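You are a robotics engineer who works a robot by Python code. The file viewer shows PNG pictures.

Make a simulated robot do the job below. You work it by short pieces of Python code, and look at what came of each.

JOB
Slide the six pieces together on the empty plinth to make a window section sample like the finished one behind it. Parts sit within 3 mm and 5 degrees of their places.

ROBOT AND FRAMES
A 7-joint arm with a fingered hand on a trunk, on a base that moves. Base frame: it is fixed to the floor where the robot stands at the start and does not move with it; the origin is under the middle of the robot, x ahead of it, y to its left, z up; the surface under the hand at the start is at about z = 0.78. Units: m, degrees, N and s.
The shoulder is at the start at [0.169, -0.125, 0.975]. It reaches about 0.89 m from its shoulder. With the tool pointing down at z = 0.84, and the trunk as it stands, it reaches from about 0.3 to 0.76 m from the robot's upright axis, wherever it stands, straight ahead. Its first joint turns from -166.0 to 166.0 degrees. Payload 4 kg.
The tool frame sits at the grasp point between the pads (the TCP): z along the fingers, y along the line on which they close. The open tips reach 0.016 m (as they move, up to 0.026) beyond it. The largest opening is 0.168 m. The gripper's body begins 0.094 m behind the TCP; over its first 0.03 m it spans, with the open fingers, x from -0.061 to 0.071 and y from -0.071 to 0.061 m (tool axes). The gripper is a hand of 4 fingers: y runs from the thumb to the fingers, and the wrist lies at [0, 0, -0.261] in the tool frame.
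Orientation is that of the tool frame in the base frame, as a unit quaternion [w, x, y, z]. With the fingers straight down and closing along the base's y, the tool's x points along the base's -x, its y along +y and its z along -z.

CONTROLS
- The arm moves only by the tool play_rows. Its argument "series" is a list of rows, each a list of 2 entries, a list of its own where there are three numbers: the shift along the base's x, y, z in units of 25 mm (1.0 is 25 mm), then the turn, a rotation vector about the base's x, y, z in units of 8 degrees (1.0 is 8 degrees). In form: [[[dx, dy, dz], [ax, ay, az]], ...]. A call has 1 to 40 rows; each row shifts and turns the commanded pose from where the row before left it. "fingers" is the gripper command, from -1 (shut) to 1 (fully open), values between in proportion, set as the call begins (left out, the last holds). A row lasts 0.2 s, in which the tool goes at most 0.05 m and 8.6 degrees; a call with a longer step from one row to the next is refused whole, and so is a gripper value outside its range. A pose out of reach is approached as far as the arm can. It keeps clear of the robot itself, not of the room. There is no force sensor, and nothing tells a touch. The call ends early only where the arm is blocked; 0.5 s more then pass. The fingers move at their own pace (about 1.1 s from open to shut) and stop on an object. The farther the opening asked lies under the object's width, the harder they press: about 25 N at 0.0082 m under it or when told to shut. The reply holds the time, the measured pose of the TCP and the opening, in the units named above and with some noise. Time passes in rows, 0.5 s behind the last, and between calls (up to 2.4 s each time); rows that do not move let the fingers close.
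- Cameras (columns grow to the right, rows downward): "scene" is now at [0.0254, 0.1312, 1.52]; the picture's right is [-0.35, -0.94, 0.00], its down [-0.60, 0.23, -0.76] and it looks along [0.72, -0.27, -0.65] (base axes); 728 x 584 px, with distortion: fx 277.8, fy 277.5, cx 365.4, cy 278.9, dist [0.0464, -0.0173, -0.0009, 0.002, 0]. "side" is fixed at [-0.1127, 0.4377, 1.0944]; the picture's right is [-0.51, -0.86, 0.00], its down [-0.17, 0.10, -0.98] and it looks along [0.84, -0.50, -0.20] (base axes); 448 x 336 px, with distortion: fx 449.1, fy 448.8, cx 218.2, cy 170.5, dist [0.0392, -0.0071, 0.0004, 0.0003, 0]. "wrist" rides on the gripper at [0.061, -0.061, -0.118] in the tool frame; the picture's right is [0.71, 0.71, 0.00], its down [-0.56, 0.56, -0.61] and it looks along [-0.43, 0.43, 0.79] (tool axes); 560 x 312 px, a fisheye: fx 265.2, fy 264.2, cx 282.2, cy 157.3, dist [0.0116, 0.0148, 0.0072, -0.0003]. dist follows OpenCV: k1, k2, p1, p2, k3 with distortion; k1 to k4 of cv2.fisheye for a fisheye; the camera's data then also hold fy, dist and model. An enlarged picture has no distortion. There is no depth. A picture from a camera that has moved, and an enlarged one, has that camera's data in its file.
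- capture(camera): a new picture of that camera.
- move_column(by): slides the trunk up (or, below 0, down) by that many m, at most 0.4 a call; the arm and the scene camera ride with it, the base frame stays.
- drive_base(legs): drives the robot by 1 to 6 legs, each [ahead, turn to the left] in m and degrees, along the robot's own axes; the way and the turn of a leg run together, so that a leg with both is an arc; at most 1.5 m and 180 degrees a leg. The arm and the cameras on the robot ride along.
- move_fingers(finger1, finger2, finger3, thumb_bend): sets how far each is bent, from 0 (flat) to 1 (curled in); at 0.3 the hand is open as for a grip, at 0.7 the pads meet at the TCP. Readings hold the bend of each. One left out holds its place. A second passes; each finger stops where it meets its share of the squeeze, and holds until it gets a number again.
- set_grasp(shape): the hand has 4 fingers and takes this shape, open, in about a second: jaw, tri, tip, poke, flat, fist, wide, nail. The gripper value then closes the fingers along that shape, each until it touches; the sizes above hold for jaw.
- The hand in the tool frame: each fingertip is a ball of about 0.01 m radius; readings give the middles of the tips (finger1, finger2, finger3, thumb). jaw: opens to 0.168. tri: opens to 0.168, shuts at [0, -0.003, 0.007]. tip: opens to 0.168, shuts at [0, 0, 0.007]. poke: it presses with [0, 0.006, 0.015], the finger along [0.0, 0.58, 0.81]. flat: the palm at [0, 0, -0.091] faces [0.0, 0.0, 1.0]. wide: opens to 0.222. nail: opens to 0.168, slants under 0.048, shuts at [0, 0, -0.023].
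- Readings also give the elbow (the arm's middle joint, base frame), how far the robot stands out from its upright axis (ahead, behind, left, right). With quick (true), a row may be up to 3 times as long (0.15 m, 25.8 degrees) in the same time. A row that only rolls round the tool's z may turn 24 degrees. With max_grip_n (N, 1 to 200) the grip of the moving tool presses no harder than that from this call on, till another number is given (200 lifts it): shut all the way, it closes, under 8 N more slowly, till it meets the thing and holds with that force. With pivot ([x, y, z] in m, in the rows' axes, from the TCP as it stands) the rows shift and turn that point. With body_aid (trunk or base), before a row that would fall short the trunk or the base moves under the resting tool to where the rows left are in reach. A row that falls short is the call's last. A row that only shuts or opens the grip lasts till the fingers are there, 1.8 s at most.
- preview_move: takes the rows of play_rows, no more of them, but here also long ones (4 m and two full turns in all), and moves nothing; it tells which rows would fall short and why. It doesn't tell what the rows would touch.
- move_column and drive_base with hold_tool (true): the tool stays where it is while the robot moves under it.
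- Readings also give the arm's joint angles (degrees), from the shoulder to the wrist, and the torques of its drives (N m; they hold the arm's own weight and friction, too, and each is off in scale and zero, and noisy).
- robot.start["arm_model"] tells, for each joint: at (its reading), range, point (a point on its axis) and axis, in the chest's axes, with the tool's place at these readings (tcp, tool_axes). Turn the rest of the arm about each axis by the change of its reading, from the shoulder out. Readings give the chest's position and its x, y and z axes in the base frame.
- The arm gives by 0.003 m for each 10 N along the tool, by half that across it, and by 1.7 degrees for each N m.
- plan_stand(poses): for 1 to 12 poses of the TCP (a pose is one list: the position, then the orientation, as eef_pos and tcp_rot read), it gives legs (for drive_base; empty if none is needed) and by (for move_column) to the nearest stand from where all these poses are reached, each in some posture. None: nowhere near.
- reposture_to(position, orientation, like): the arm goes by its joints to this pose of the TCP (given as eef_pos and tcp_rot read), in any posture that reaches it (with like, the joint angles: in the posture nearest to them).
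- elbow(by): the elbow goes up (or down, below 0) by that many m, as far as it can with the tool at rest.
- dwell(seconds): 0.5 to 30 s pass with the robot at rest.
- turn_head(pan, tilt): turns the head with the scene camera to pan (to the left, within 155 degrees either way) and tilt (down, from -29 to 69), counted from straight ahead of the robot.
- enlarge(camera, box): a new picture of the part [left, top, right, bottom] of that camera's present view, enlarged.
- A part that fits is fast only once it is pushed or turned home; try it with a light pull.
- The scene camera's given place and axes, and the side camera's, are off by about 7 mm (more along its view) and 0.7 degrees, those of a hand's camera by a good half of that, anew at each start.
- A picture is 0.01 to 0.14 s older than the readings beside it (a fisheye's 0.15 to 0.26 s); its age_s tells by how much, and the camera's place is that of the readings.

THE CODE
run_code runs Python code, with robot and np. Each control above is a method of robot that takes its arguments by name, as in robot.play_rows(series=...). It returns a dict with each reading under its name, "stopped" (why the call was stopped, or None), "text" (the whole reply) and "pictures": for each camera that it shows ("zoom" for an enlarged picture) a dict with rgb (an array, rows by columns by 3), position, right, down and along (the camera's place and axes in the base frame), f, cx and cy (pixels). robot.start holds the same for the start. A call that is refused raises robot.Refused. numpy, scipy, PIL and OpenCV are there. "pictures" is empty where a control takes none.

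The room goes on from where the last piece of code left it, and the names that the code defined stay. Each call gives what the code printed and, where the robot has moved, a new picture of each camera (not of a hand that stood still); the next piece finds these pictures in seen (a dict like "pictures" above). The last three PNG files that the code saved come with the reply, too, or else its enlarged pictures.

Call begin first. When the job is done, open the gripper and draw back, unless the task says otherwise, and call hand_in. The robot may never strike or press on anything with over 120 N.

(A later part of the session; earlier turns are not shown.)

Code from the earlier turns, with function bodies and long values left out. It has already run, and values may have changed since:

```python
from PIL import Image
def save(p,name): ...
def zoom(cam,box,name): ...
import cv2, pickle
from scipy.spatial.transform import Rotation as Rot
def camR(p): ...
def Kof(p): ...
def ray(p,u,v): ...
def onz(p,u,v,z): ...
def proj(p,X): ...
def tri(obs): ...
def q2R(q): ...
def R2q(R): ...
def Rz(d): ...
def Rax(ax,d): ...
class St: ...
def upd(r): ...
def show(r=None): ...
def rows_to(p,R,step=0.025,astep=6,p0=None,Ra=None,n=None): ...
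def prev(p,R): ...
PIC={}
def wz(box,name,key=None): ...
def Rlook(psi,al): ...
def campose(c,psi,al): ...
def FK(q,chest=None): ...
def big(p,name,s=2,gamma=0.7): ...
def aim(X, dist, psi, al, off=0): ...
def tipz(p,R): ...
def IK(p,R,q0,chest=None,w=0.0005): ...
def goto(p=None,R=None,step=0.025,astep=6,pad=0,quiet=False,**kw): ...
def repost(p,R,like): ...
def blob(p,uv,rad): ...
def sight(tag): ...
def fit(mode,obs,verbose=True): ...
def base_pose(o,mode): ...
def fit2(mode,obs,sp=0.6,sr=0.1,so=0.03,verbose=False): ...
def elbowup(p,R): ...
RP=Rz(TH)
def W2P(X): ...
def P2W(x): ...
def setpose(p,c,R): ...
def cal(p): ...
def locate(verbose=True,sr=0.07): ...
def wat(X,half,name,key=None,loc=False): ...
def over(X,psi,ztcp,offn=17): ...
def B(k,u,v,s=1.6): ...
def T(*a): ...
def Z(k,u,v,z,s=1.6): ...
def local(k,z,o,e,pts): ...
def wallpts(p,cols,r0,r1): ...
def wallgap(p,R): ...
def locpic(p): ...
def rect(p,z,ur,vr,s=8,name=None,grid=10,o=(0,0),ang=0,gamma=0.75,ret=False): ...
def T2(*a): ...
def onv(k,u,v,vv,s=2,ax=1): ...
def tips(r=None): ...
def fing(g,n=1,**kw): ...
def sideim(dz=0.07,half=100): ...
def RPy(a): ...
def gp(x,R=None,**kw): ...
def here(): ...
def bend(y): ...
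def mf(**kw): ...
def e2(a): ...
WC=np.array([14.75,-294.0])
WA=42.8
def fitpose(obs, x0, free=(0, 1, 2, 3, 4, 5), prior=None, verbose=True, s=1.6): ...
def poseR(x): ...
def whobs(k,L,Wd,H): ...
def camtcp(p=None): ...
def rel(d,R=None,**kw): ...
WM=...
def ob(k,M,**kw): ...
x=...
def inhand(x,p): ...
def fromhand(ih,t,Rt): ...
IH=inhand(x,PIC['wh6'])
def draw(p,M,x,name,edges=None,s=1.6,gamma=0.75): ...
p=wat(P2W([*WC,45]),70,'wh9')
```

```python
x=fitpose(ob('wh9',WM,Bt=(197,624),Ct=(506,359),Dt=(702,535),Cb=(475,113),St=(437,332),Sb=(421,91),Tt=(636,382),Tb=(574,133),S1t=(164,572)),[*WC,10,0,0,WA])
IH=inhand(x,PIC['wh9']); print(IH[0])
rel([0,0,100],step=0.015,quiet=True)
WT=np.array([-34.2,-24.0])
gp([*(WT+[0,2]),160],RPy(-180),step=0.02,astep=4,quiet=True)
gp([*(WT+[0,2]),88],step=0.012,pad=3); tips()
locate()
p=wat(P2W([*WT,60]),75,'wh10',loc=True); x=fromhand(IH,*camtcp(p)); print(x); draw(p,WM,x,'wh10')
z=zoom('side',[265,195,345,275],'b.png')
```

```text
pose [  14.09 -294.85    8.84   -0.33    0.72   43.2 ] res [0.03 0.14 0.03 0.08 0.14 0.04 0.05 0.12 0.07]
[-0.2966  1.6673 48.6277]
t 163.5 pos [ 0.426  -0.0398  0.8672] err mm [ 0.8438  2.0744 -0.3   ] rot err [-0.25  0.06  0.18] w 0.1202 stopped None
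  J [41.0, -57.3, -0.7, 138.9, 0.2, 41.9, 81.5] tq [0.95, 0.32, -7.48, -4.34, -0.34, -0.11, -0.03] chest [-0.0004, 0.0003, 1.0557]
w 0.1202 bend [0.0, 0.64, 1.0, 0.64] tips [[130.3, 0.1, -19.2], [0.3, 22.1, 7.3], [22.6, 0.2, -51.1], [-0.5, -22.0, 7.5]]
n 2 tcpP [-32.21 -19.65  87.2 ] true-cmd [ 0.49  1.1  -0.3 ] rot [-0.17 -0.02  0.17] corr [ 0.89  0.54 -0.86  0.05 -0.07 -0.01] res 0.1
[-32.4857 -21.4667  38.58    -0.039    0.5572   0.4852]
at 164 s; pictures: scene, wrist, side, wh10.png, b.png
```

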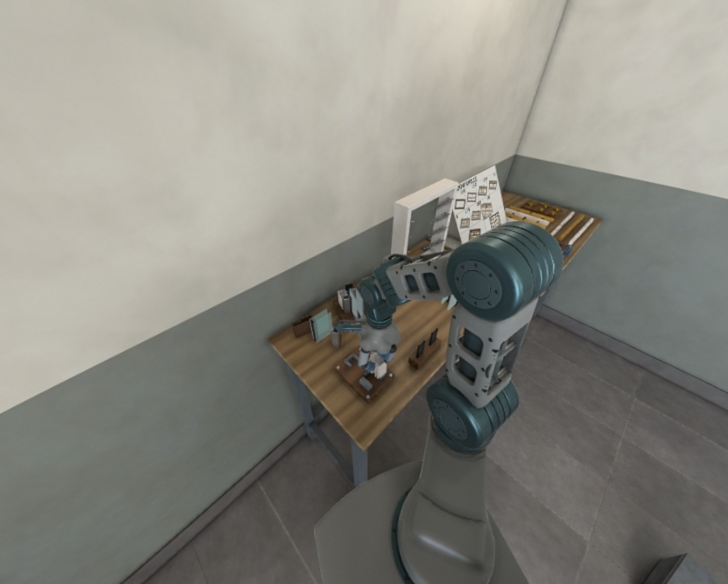

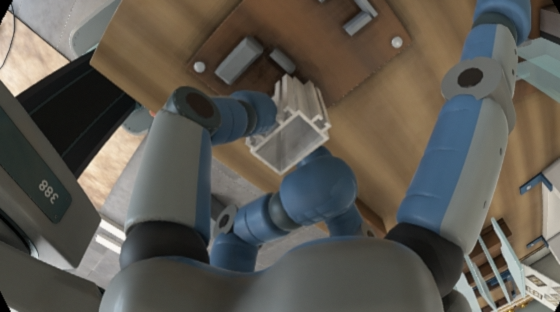

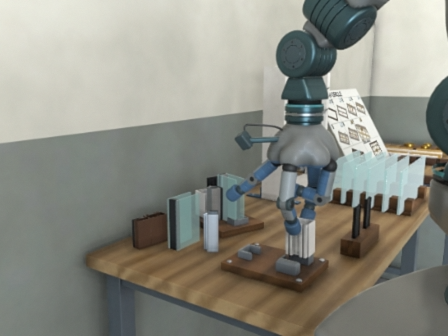

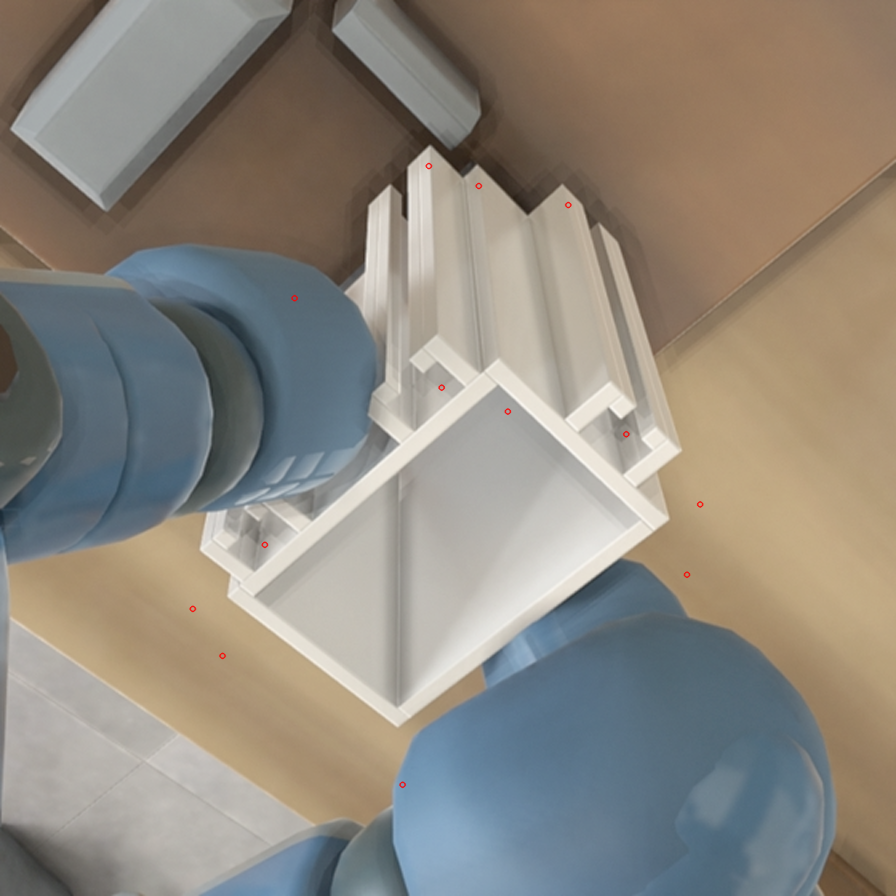

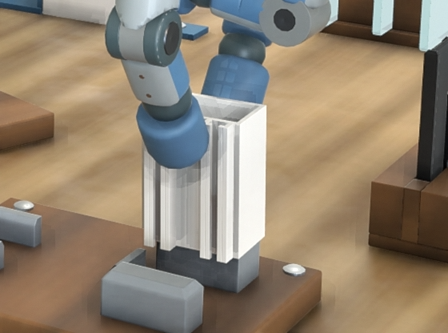

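```python
mf(finger2=0.655,thumb_bend=0.655)
x=fitpose(ob('wh10',WM,Bt=(227,595),Ct=(499,358),Dt=(669,519),At=(398,727),Cb=(477,165),St=(437,334),Sb=(429,145),Tt=(611,380),Tb=(563,183),S1t=(199,549)),[*WT,30,0,0,0])
IH=inhand(x,PIC['wh10']); print(IH[0])
locate()
p=wat(P2W([*WT,60]),75,'wh11',loc=True); x=fromhand(IH,*camtcp(p)); print(x); draw(p,WM,x,'wh11')
z=zoom('side',[265,205,340,280],'b.png'); big(z,'b',2)
```

```text
w 0.1195 bend [0.0, 0.63, 1.0, 0.65] tips [[130.3, 0.1, -19.2], [0.0, 24.0, 7.2], [22.6, 0.2, -51.1], [-0.1, -19.9, 7.4]]
pose [-33.2  -22.44  28.87  -1.38   1.11   0.19] res [0.1  0.07 0.07 0.01 0.07 0.08 0.09 0.06 0.12 0.07]
[-1.0178  2.6068 58.3382]
n 2 tcpP [-32.15 -19.71  87.04] true-cmd [ 0.55  1.04 -0.46] rot [-0.14 -0.    0.18] corr [ 0.81  0.87 -0.7   0.07 -0.06  0.03] res 0.1
[-33.1503 -22.4556  28.7104  -1.3458   1.1231   0.1973]
at 164 s; pictures: scene, wrist, side, wh11.png, b.png
```

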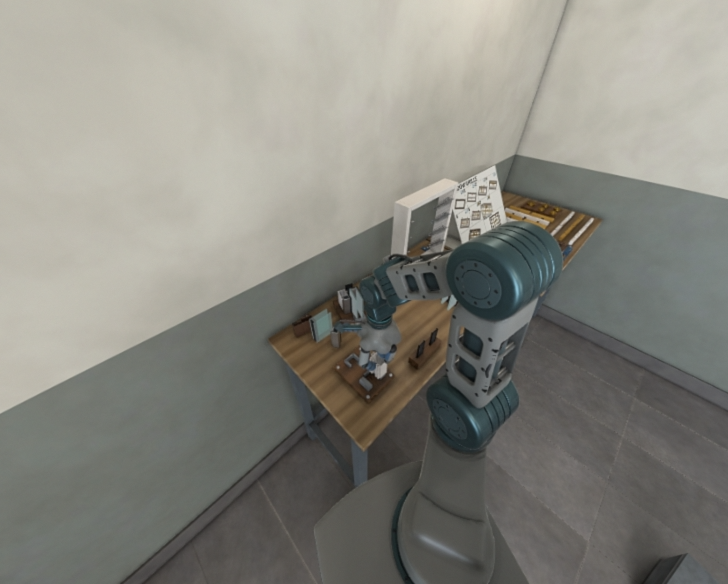

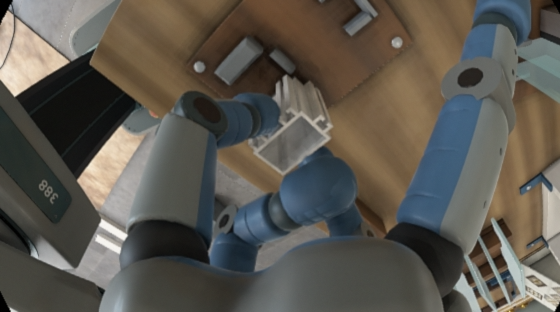

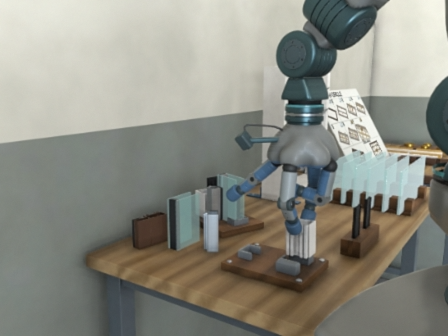

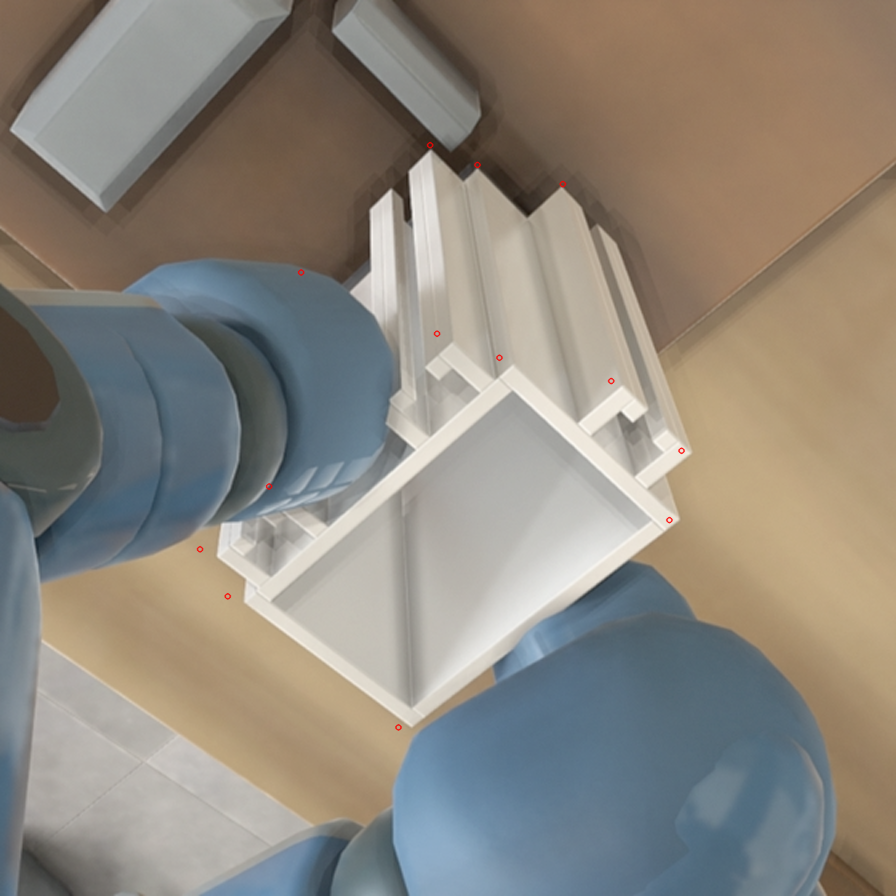

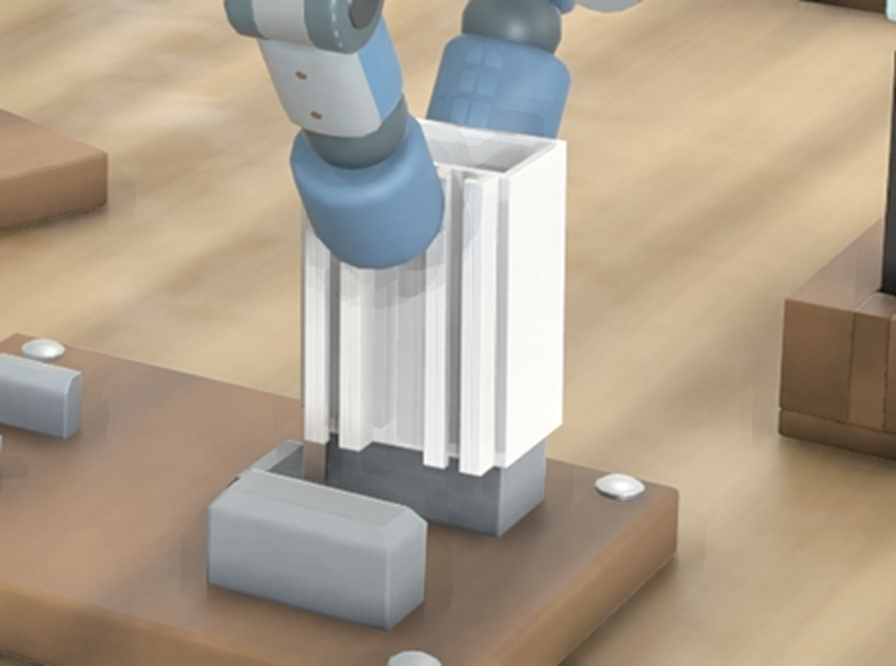

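```python
x=fitpose(ob('wh11',WM,Bt=(244,600),Ct=(513,365),Dt=(680,519),At=(413,726),Cb=(478,169),St=(452,342),Sb=(431,150),Tt=(624,386),Tb=(564,187),S1t=(217,555)),[*WT,30,0,0,0])
top=x[:3]+poseR(x)@[0,0,52]; print(top)
d=WT-top[:2]; print(d)
rel([d[0],d[1],0],pad=2,quiet=True); locate()
rel([0,0,-7],step=0.002,pad=2); locate(); tips()
p=wat(P2W([*WT,55]),75,'wh12',loc=True)
z=zoom('side',[265,205,340,280],'b.png'); big(z,'b',2)
```

```text
pose [-33.77 -23.61  26.8   -0.1    1.73   0.3 ] res [0.13 0.1  0.14 0.09 0.09 0.07 0.1  0.12 0.16 0.08]
[-32.2077 -23.5226  78.7804]
[-1.9923 -0.4774]
n 2 tcpP [-33.67 -20.33  86.59] true-cmd [ 1.02  0.9  -0.91] rot [-0.19  0.04  0.17] corr [ 0.55  0.19 -1.95  0.05 -0.05 -0.02] res 0.3
t 166.4 pos [ 0.4244 -0.0418  0.8599] err mm [ 0.8582  1.3359 -0.6   ] rot err [-0.14  0.09  0.18] w 0.1195 stopped None
  J [44.5, -61.6, 1.9, 137.9, 0.2, 40.2, 82.3] tq [0.71, 0.0, -8.42, -4.32, -0.38, 0.0, 0.0] chest [-0.0003, 0.0003, 1.056]
n 2 tcpP [-34.64 -20.24  79.92] true-cmd [ 0.05  0.99 -0.58] rot [-0.11  0.04  0.17] corr [-0.53 -0.27 -0.03 -0.01  0.05  0.05] res 0.1
w 0.1195 bend [0.0, 0.63, 1.0, 0.65] tips [[130.3, 0.1, -19.2], [0.0, 24.0, 7.2], [22.6, 0.2, -51.1], [-0.1, -19.9, 7.4]]
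at 166 s; pictures: scene, wrist, side, wh12.png, b.png
```

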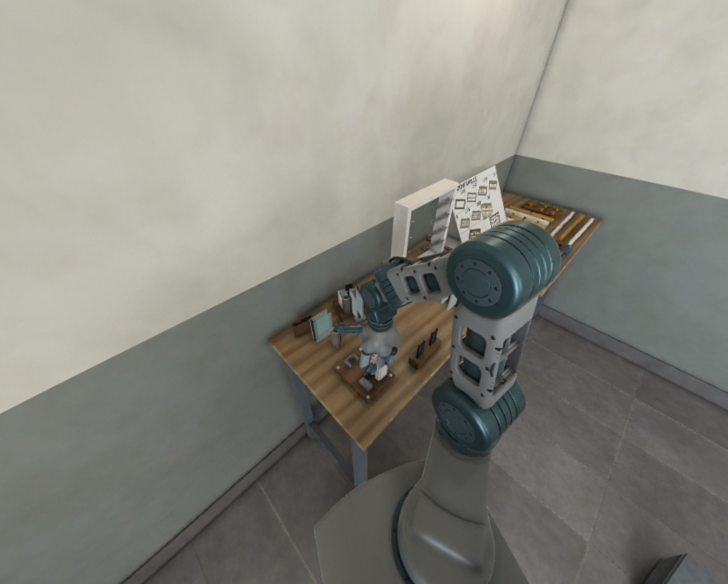

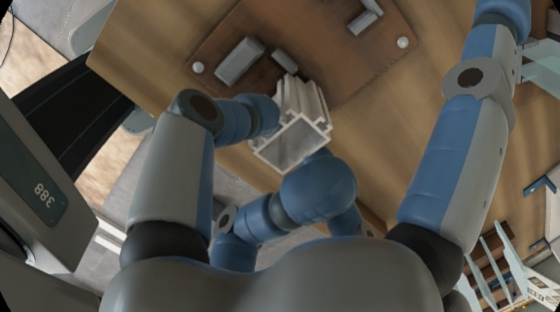

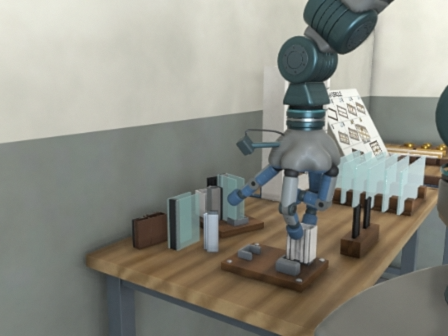

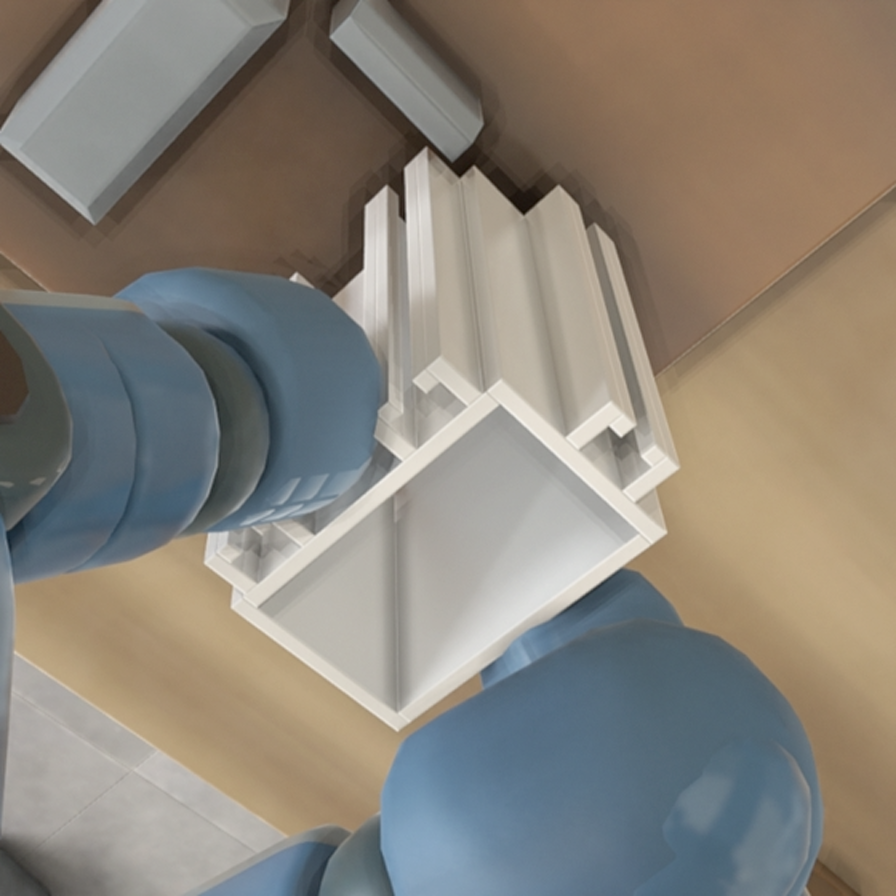

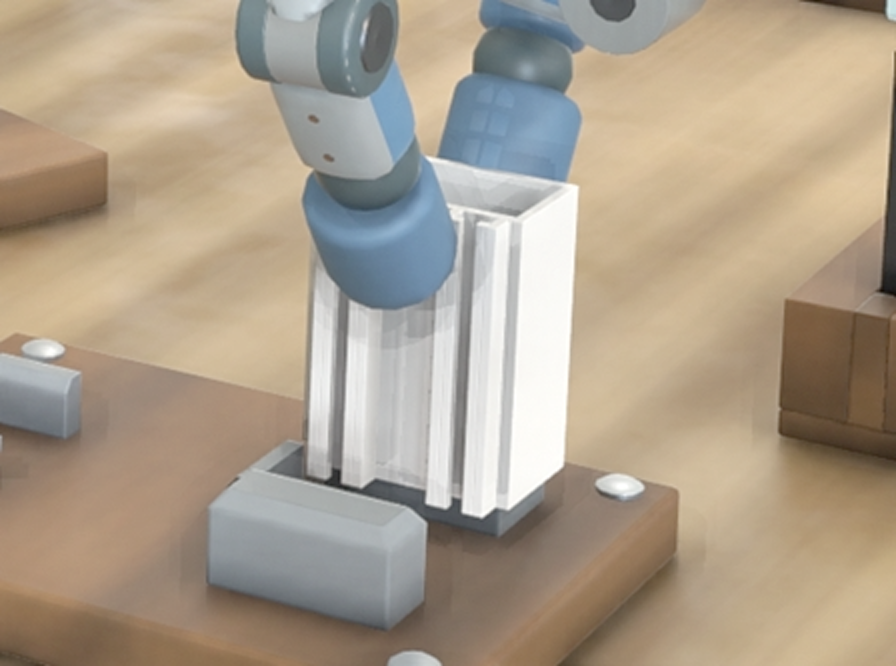

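```python
rel([0,0,-6.5],step=0.002,pad=2); locate()
mf(finger2=0.58,thumb_bend=0.58)
rel([0,0,50],step=0.01,pad=3); locate()
p=wat(P2W([*WT,45]),55,'wh13',loc=True)
z=zoom('side',[265,205,340,280],'b.png'); big(z,'b',2)
```

```text
t 167.7 pos [ 0.4231 -0.0419  0.8527] err mm [-0.4418  1.2359 -1.3   ] rot err [-0.25  0.06  0.18] w 0.1195 stopped None
  J [44.3, -61.5, 2.9, 138.4, 0.2, 38.8, 82.4] tq [0.51, -0.16, -8.19, -4.03, -0.38, -0.04, 0.0] chest [-0.0003, 0.0003, 1.056]
n 2 tcpP [-34.51 -20.27  73.75] true-cmd [ 0.19  0.95 -0.25] rot [-0.08  0.07  0.14] corr [ 0.65  0.51  0.28  0.03 -0.02  0.1 ] res 0.2
w 0.1231 bend [0.0, 0.59, 1.0, 0.57] tips [[130.3, 0.1, -19.2], [0.1, 33.2, 6.9], [22.6, 0.2, -51.1], [-0.3, -37.9, 7.3]]
t 170.8 pos [ 0.4232 -0.04    0.9025] err mm [-0.3418  3.1359 -1.5   ] rot err [-0.14  0.09  0.18] w 0.1231 stopped None
  J [44.2, -61.3, -5.0, 134.9, 0.1, 50.2, 82.3] tq [0.52, 0.02, -7.12, -4.77, -0.06, -0.02, 0.03] chest [-0.0004, 0.0003, 1.056]
n 2 tcpP [-34.76 -20.03 122.7 ] true-cmd [-0.07  1.2  -1.3 ] rot [-0.11  0.    0.2 ] corr [ 0.37  0.46 -0.22  0.04 -0.03  0.01] res 0.0
at 171 s; pictures: scene, wrist, side, wh13.png, b.png
```

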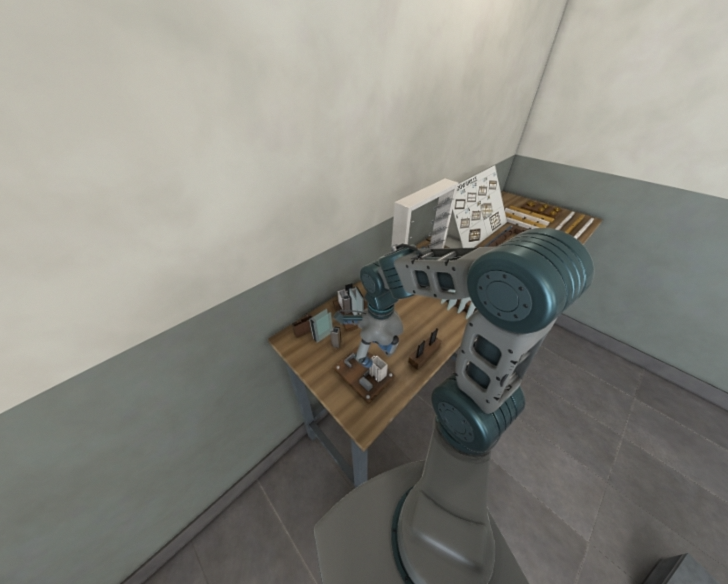

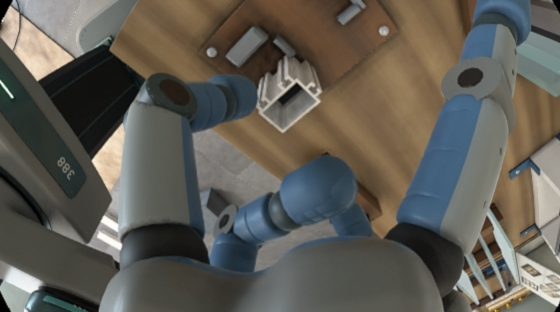

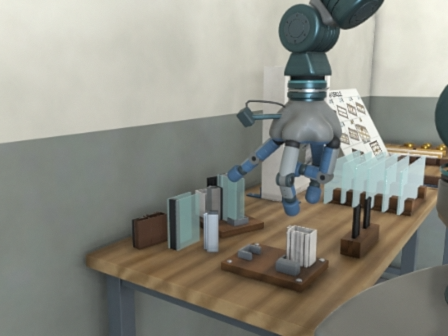

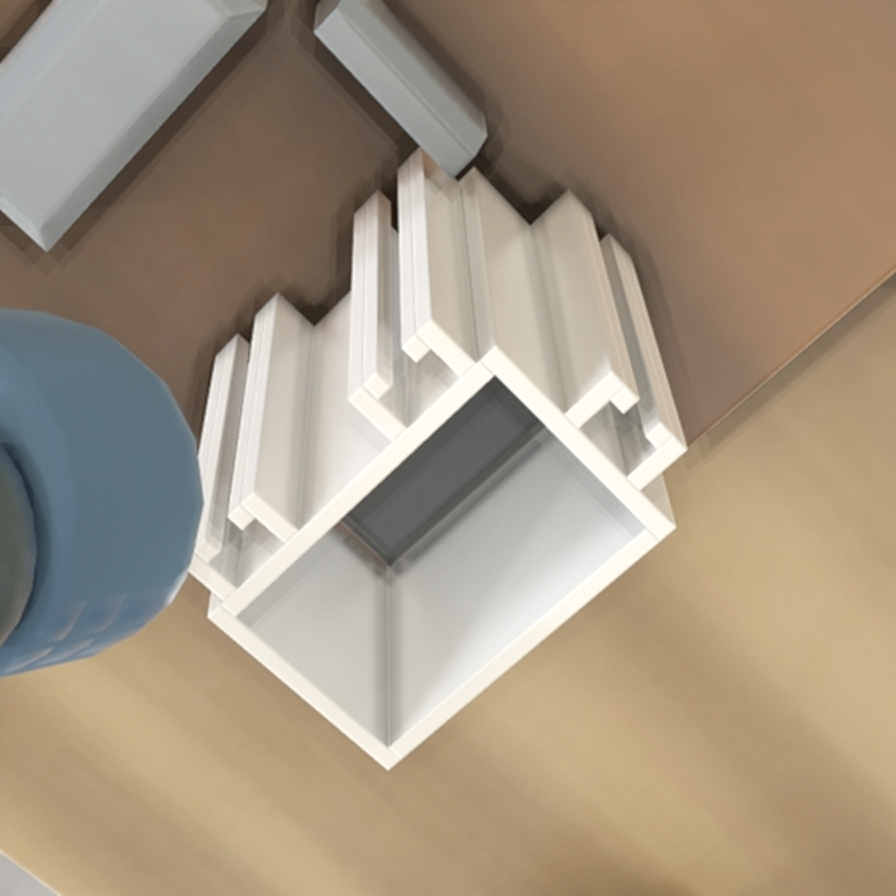

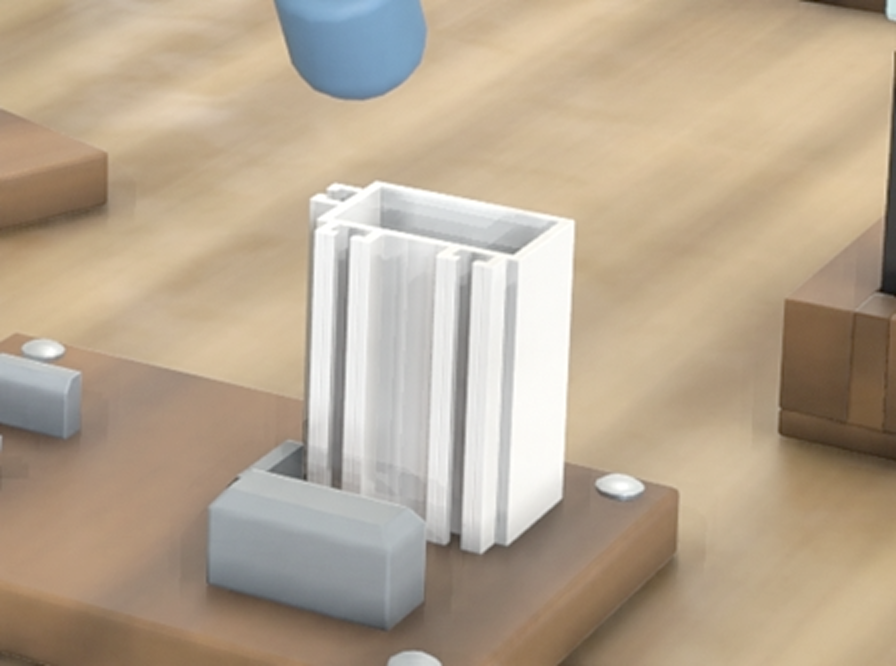

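```python
o13=dict(Bt=(207,614),Ct=(495,346),Dt=(677,527),At=(388,770),Cb=(474,167),St=(432,319),Sb=(418,149),Tt=(612,370),Tb=(571,189),S2t=(253,491),S2b=(277,292),T2t=(688,448))
x=fitpose(ob('wh13',WM,**o13),[*WT,13,0,0,0])
for sc in (1,1.01,1.015):
    x=fitpose(ob('wh13',{k:np.array(v)*sc for k,v in WM.items()},**o13),[*WT,13,0,0,0],free=(0,1,2,5))
```

```text
pose [-34.68 -23.43  13.19  -0.17   0.18   0.23] res [0.26 0.16 0.14 0.06 0.12 0.15 0.56 0.05 0.37 0.13 0.12 0.11]
pose [-34.65 -23.44  12.83   0.     0.     0.26] res [0.3  0.06 0.2  0.08 0.05 0.11 0.63 0.12 0.36 0.11 0.1  0.19]
pose [-35.24 -24.12  10.5    0.     0.     0.26] res [0.3  0.06 0.2  0.08 0.05 0.11 0.64 0.12 0.37 0.11 0.1  0.19]
pose [-35.54 -24.46   9.34   0.     0.     0.26] res [0.3  0.06 0.2  0.08 0.05 0.11 0.64 0.12 0.37 0.11 0.1  0.19]
at 171 s; pictures: none, as the robot has not moved
```

```python
WPOSE=fitpose(ob('wh13',WM,**o13),[*WT,13,0,0,0],free=(0,1,2,5),verbose=False)
def RPt(a,t): return RPy(a)@Rax((0,1,0),-t)     # wrist leans toward tool +x
print((RP.T@RPt(-11.1,10))[:,2], (RP.T@RPt(-11.1,10))[:,0])
gp([-20,0,175],max_grip_n=200,quiet=True)
gp([40,20,175],RPy(-90),astep=8,quiet=True)
gp([120,30,175],RPy(-11.1),astep=8,quiet=True)
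mf(finger2=bend(55),thumb_bend=bend(55))
BG=np.array([252.85,32.4])
prev(P2W([*BG,44]),RPt(-11.1,10))
gp([215,32,150],RPt(-11.1,10),pad=2)
```

```text
[ 0.1704 -0.0334 -0.9848] [-0.9664  0.1896 -0.1736]
w 0.1249 bend [0.0, 0.48, 1.0, 0.48] tips [[125.7, -0.3, -14.8], [0.5, 54.6, 6.8], [22.6, 0.2, -51.1], [-0.4, -55.4, 6.6]]
every row is in reach
fingertips at the last pose, as now bent (base frame): [[0.541, 0.097, 0.816], [0.653, 0.181, 0.816], [0.633, 0.119, 0.87], [0.678, 0.074, 0.816]]
t 179.4 pos [0.6306 0.1123 0.9284] err mm [ 1.1558  1.5866 -1.1   ] rot err [-0.27  0.15 -0.08] w 0.1249 stopped None
  J [31.4, -58.3, 27.9, 86.3, 4.3, 56.4, -80.4] tq [1.31, -0.62, -16.45, -5.18, 0.19, -0.27, 0.02] chest [-0.0004, 0.0004, 1.0553]
at 179 s; pictures: scene, wrist, side
```

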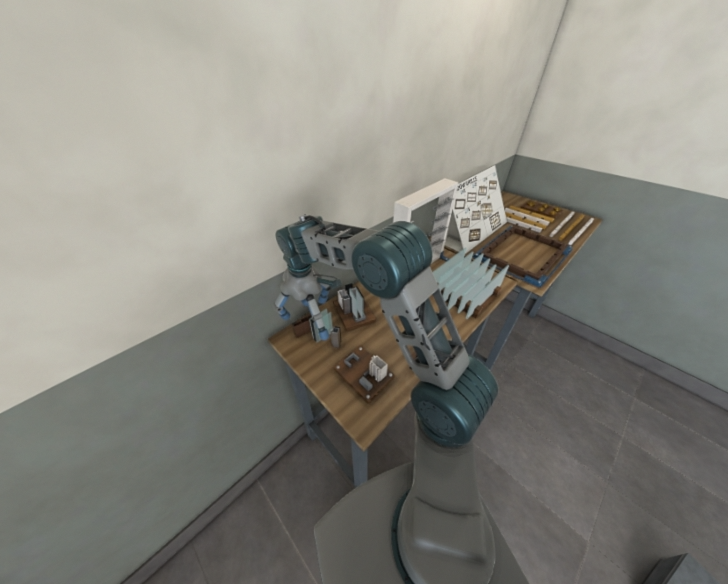

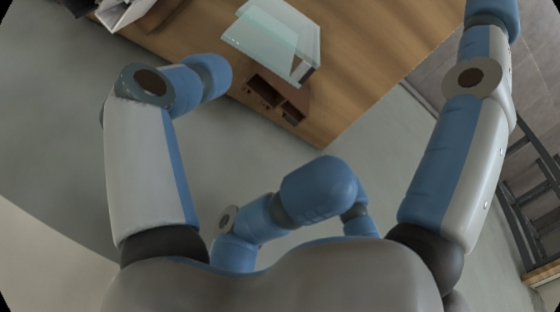

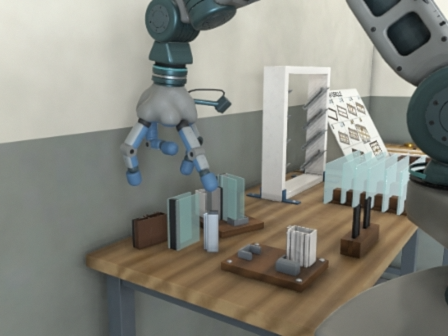

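```python
gp([BG[0]-1.5,BG[1]-1,135],step=0.012,quiet=True)
gp([BG[0]-1.5,BG[1]-1,95],step=0.01,pad=3)
print(camtcp()[0])
p=wat(P2W([*BG,40]),70,'br2')
z=zoom('side',[95,90,255,260],'b.png'); big(z,'b',2)
```

```text
t 182.1 pos [0.6635 0.128  0.8731] err mm [ 0.7376  2.7408 -1.4   ] rot err [-0.17  0.16  0.17] w 0.1249 stopped None
  J [30.7, -57.1, 39.8, 78.7, 3.8, 51.9, -80.3] tq [0.43, 0.16, -18.52, -5.46, 0.11, -0.13, 0.02] chest [-0.0006, -0.0003, 1.0574]
[252.0175  32.9944  94.4652]
at 182 s; pictures: scene, wrist, side, br2.png, b.png
```

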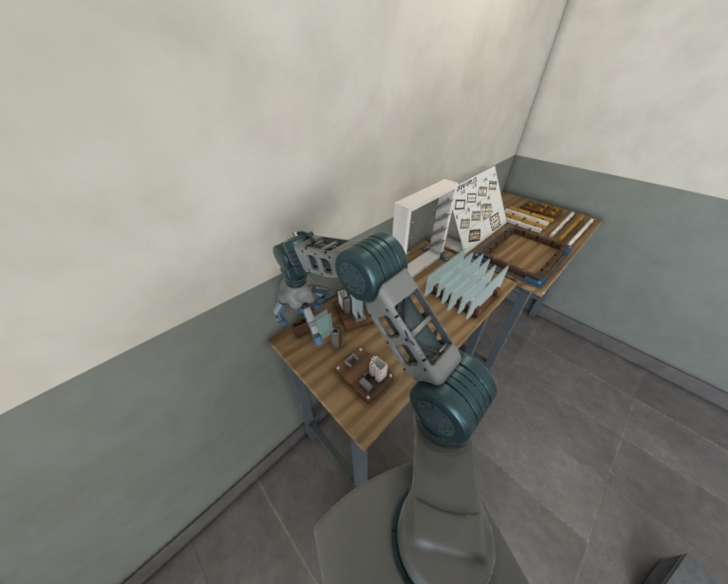

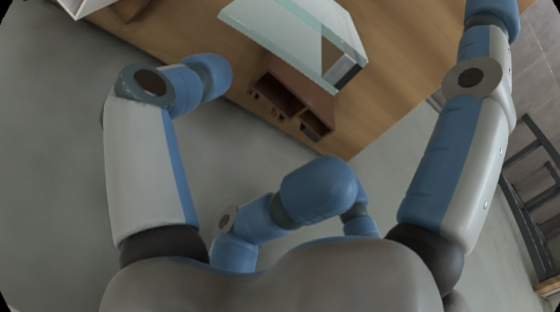

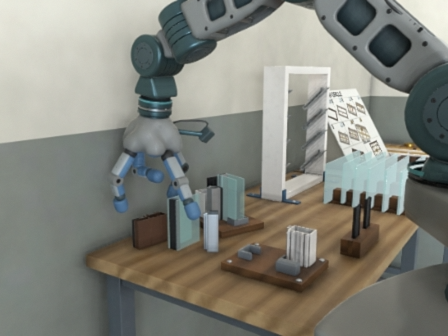

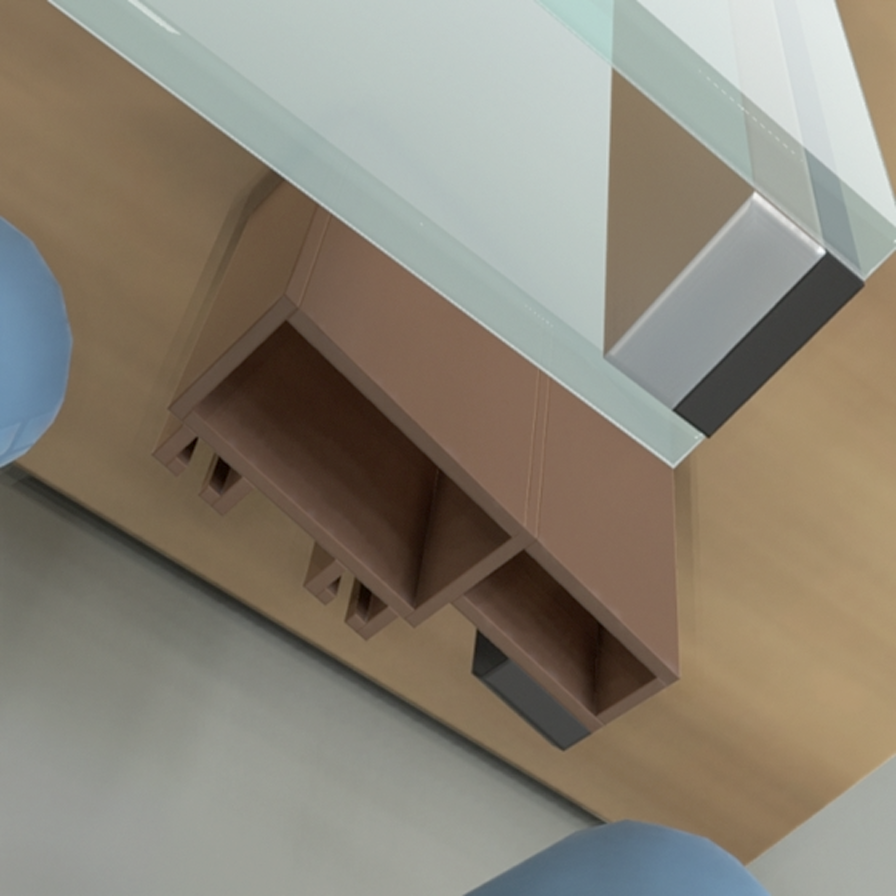

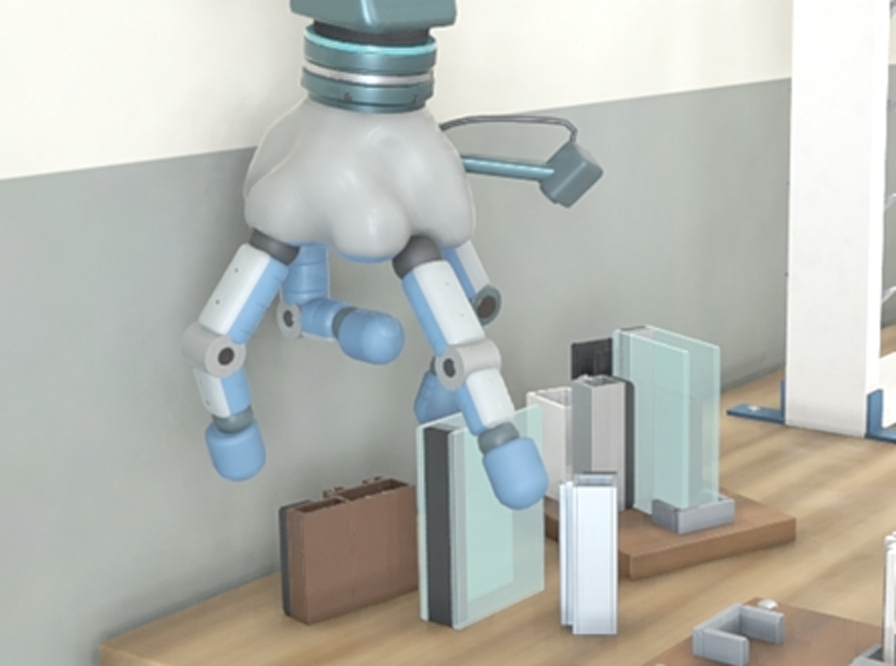

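```python
BM=dict(A=(-19.8,9.8,55),B=(46.2,9.8,55),C=(-19.8,-9.8,55),D=(19.8,-9.8,55),E=(46.2,-3.8,55),S1=(-17.3,-15.8,55),S4=(17.3,-15.8,55),Ab=(-19.8,9.8,0),Bb=(46.2,9.8,0),Cb=(-19.8,-9.8,0),S1b=(-17.3,-15.8,0),S4b=(17.3,-15.8,0),Db=(19.8,-9.8,0),Eb=(46.2,-3.8,0))
x=fitpose(ob('br2',BM,A=(285,295),B=(679,678),C=(166,409),D=(415,628),E=(590,735),S1=(151,453),S4=(365,640)),[249,20,0,0,0,79],free=(0,1,2,5))
x=fitpose(ob('br2',BM,A=(285,295),B=(679,678),C=(166,409),D=(415,628),E=(590,735),S1=(151,453),S4=(365,640)),[249,20,0,0,0,79],free=(0,1,5))
g=x[:3]+poseR(x)@[13.2,-1.0,0]; t,Rt=camtcp(PIC['br2']); print(g,t)
ball=t+Rt@[0,0,7]; d=g-ball; print(d)
```

```text
pose [248.82  19.52   1.18   0.     0.    78.98] res [0.13 0.21 0.19 0.15 0.32 0.14 0.2 ]
pose [249.54  19.83   0.     0.     0.    79.05] res [0.09 0.4  0.28 0.13 0.51 0.29 0.12]
[253.0282  32.5982   0.    ] [252.0175  32.9944  94.4652]
[ -0.1561  -0.1528 -87.5674]
at 182 s; pictures: none, as the robot has not moved
```

```python
rel([0,0,-49],step=0.007,pad=2); print(camtcp()[0])
z=zoom('side',[95,125,255,265],'b.png'); big(z,'b',2)
mf(finger2=0.53,thumb_bend=0.53)
p=wat(P2W([*BG,40]),80,'br3')
```

```text
t 184.0 pos [0.6641 0.1277 0.8249] err mm [ 1.3376  2.4408 -0.6   ] rot err [-0.17  0.16  0.17] w 0.1249 stopped None
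  J [30.8, -57.1, 44.8, 80.5, 3.3, 45.1, -79.7] tq [0.93, -0.33, -18.99, -4.86, 0.15, -0.2, 0.02] chest [-0.0007, -0.0004, 1.0574]
[251.856   33.3575  45.7397]
w 0.1211 bend [0.0, 0.53, 1.0, 0.53] tips [[125.7, -0.3, -14.8], [-0.6, 45.8, 6.5], [22.6, 0.2, -51.1], [-0.5, -45.5, 7.4]]
at 185 s; pictures: scene, wrist, side, b.png, br3.png
```

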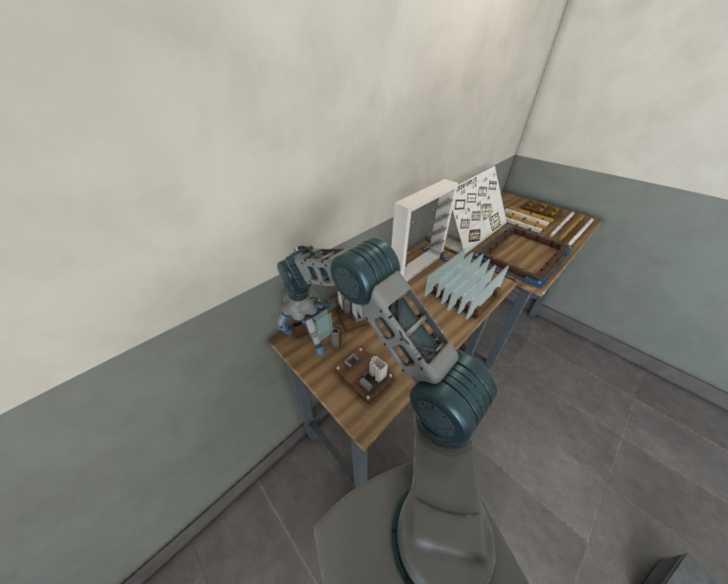

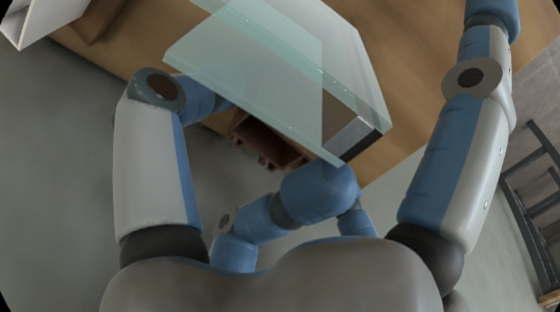

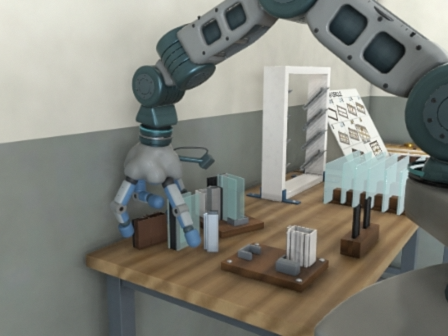

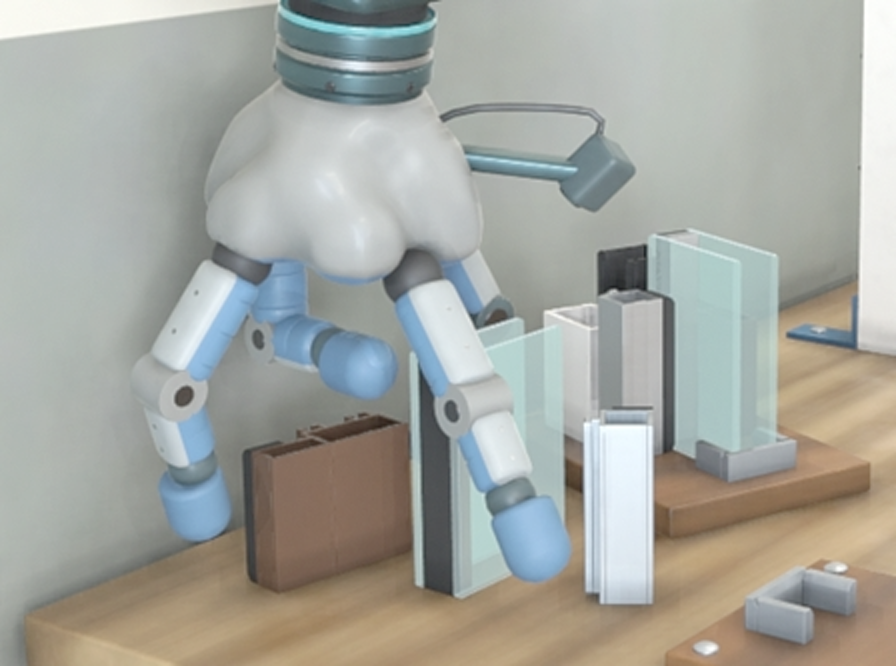

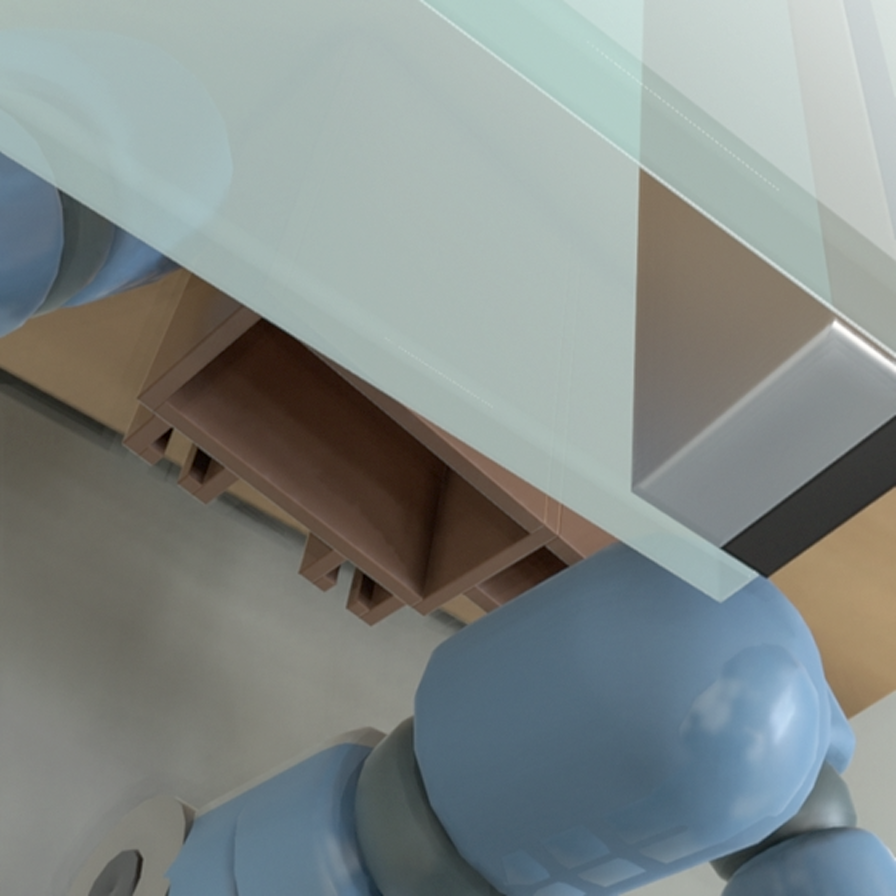

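```python
mf(finger2=0.55,thumb_bend=0.55)
mf(finger2=0.568,thumb_bend=0.568); upd(robot.dwell(seconds=0.6)); tips()
rel([0,0,12],step=0.004,pad=2); tips()
z=zoom('side',[105,170,205,260],'b.png'); big(z,'b',2)
p=wat(P2W([*BG,52]),80,'br4')
```

```text
w 0.1198 bend [0.0, 0.55, 1.0, 0.55] tips [[125.7, -0.3, -14.8], [0.6, 41.0, 7.8], [22.6, 0.2, -51.1], [0.2, -41.3, 6.4]]
w 0.119 bend [0.0, 0.54, 1.0, 0.57] tips [[125.7, -0.3, -14.8], [-0.9, 43.0, 7.8], [22.6, 0.2, -51.1], [-0.3, -37.9, 7.1]]
w 0.119 bend [0.0, 0.54, 1.0, 0.57] tips [[125.7, -0.3, -14.8], [0.3, 42.0, 7.6], [22.6, 0.2, -51.1], [0.5, -39.6, 7.7]]
t 188.7 pos [0.6635 0.1265 0.8371] err mm [ 0.7376  1.2408 -0.4   ] rot err [-0.17  0.16  0.17] w 0.119 stopped None
  J [30.7, -57.0, 43.3, 80.6, 3.4, 46.6, -79.8] tq [0.57, 0.09, -18.67, -5.27, 0.1, -0.18, 0.03] chest [-0.0005, -0.0003, 1.0574]
w 0.119 bend [0.0, 0.54, 1.0, 0.57] tips [[125.7, -0.3, -14.8], [-0.2, 42.5, 7.3], [22.6, 0.2, -51.1], [-0.2, -38.4, 7.1]]
at 189 s; pictures: scene, wrist, side, b.png, br4.png
```

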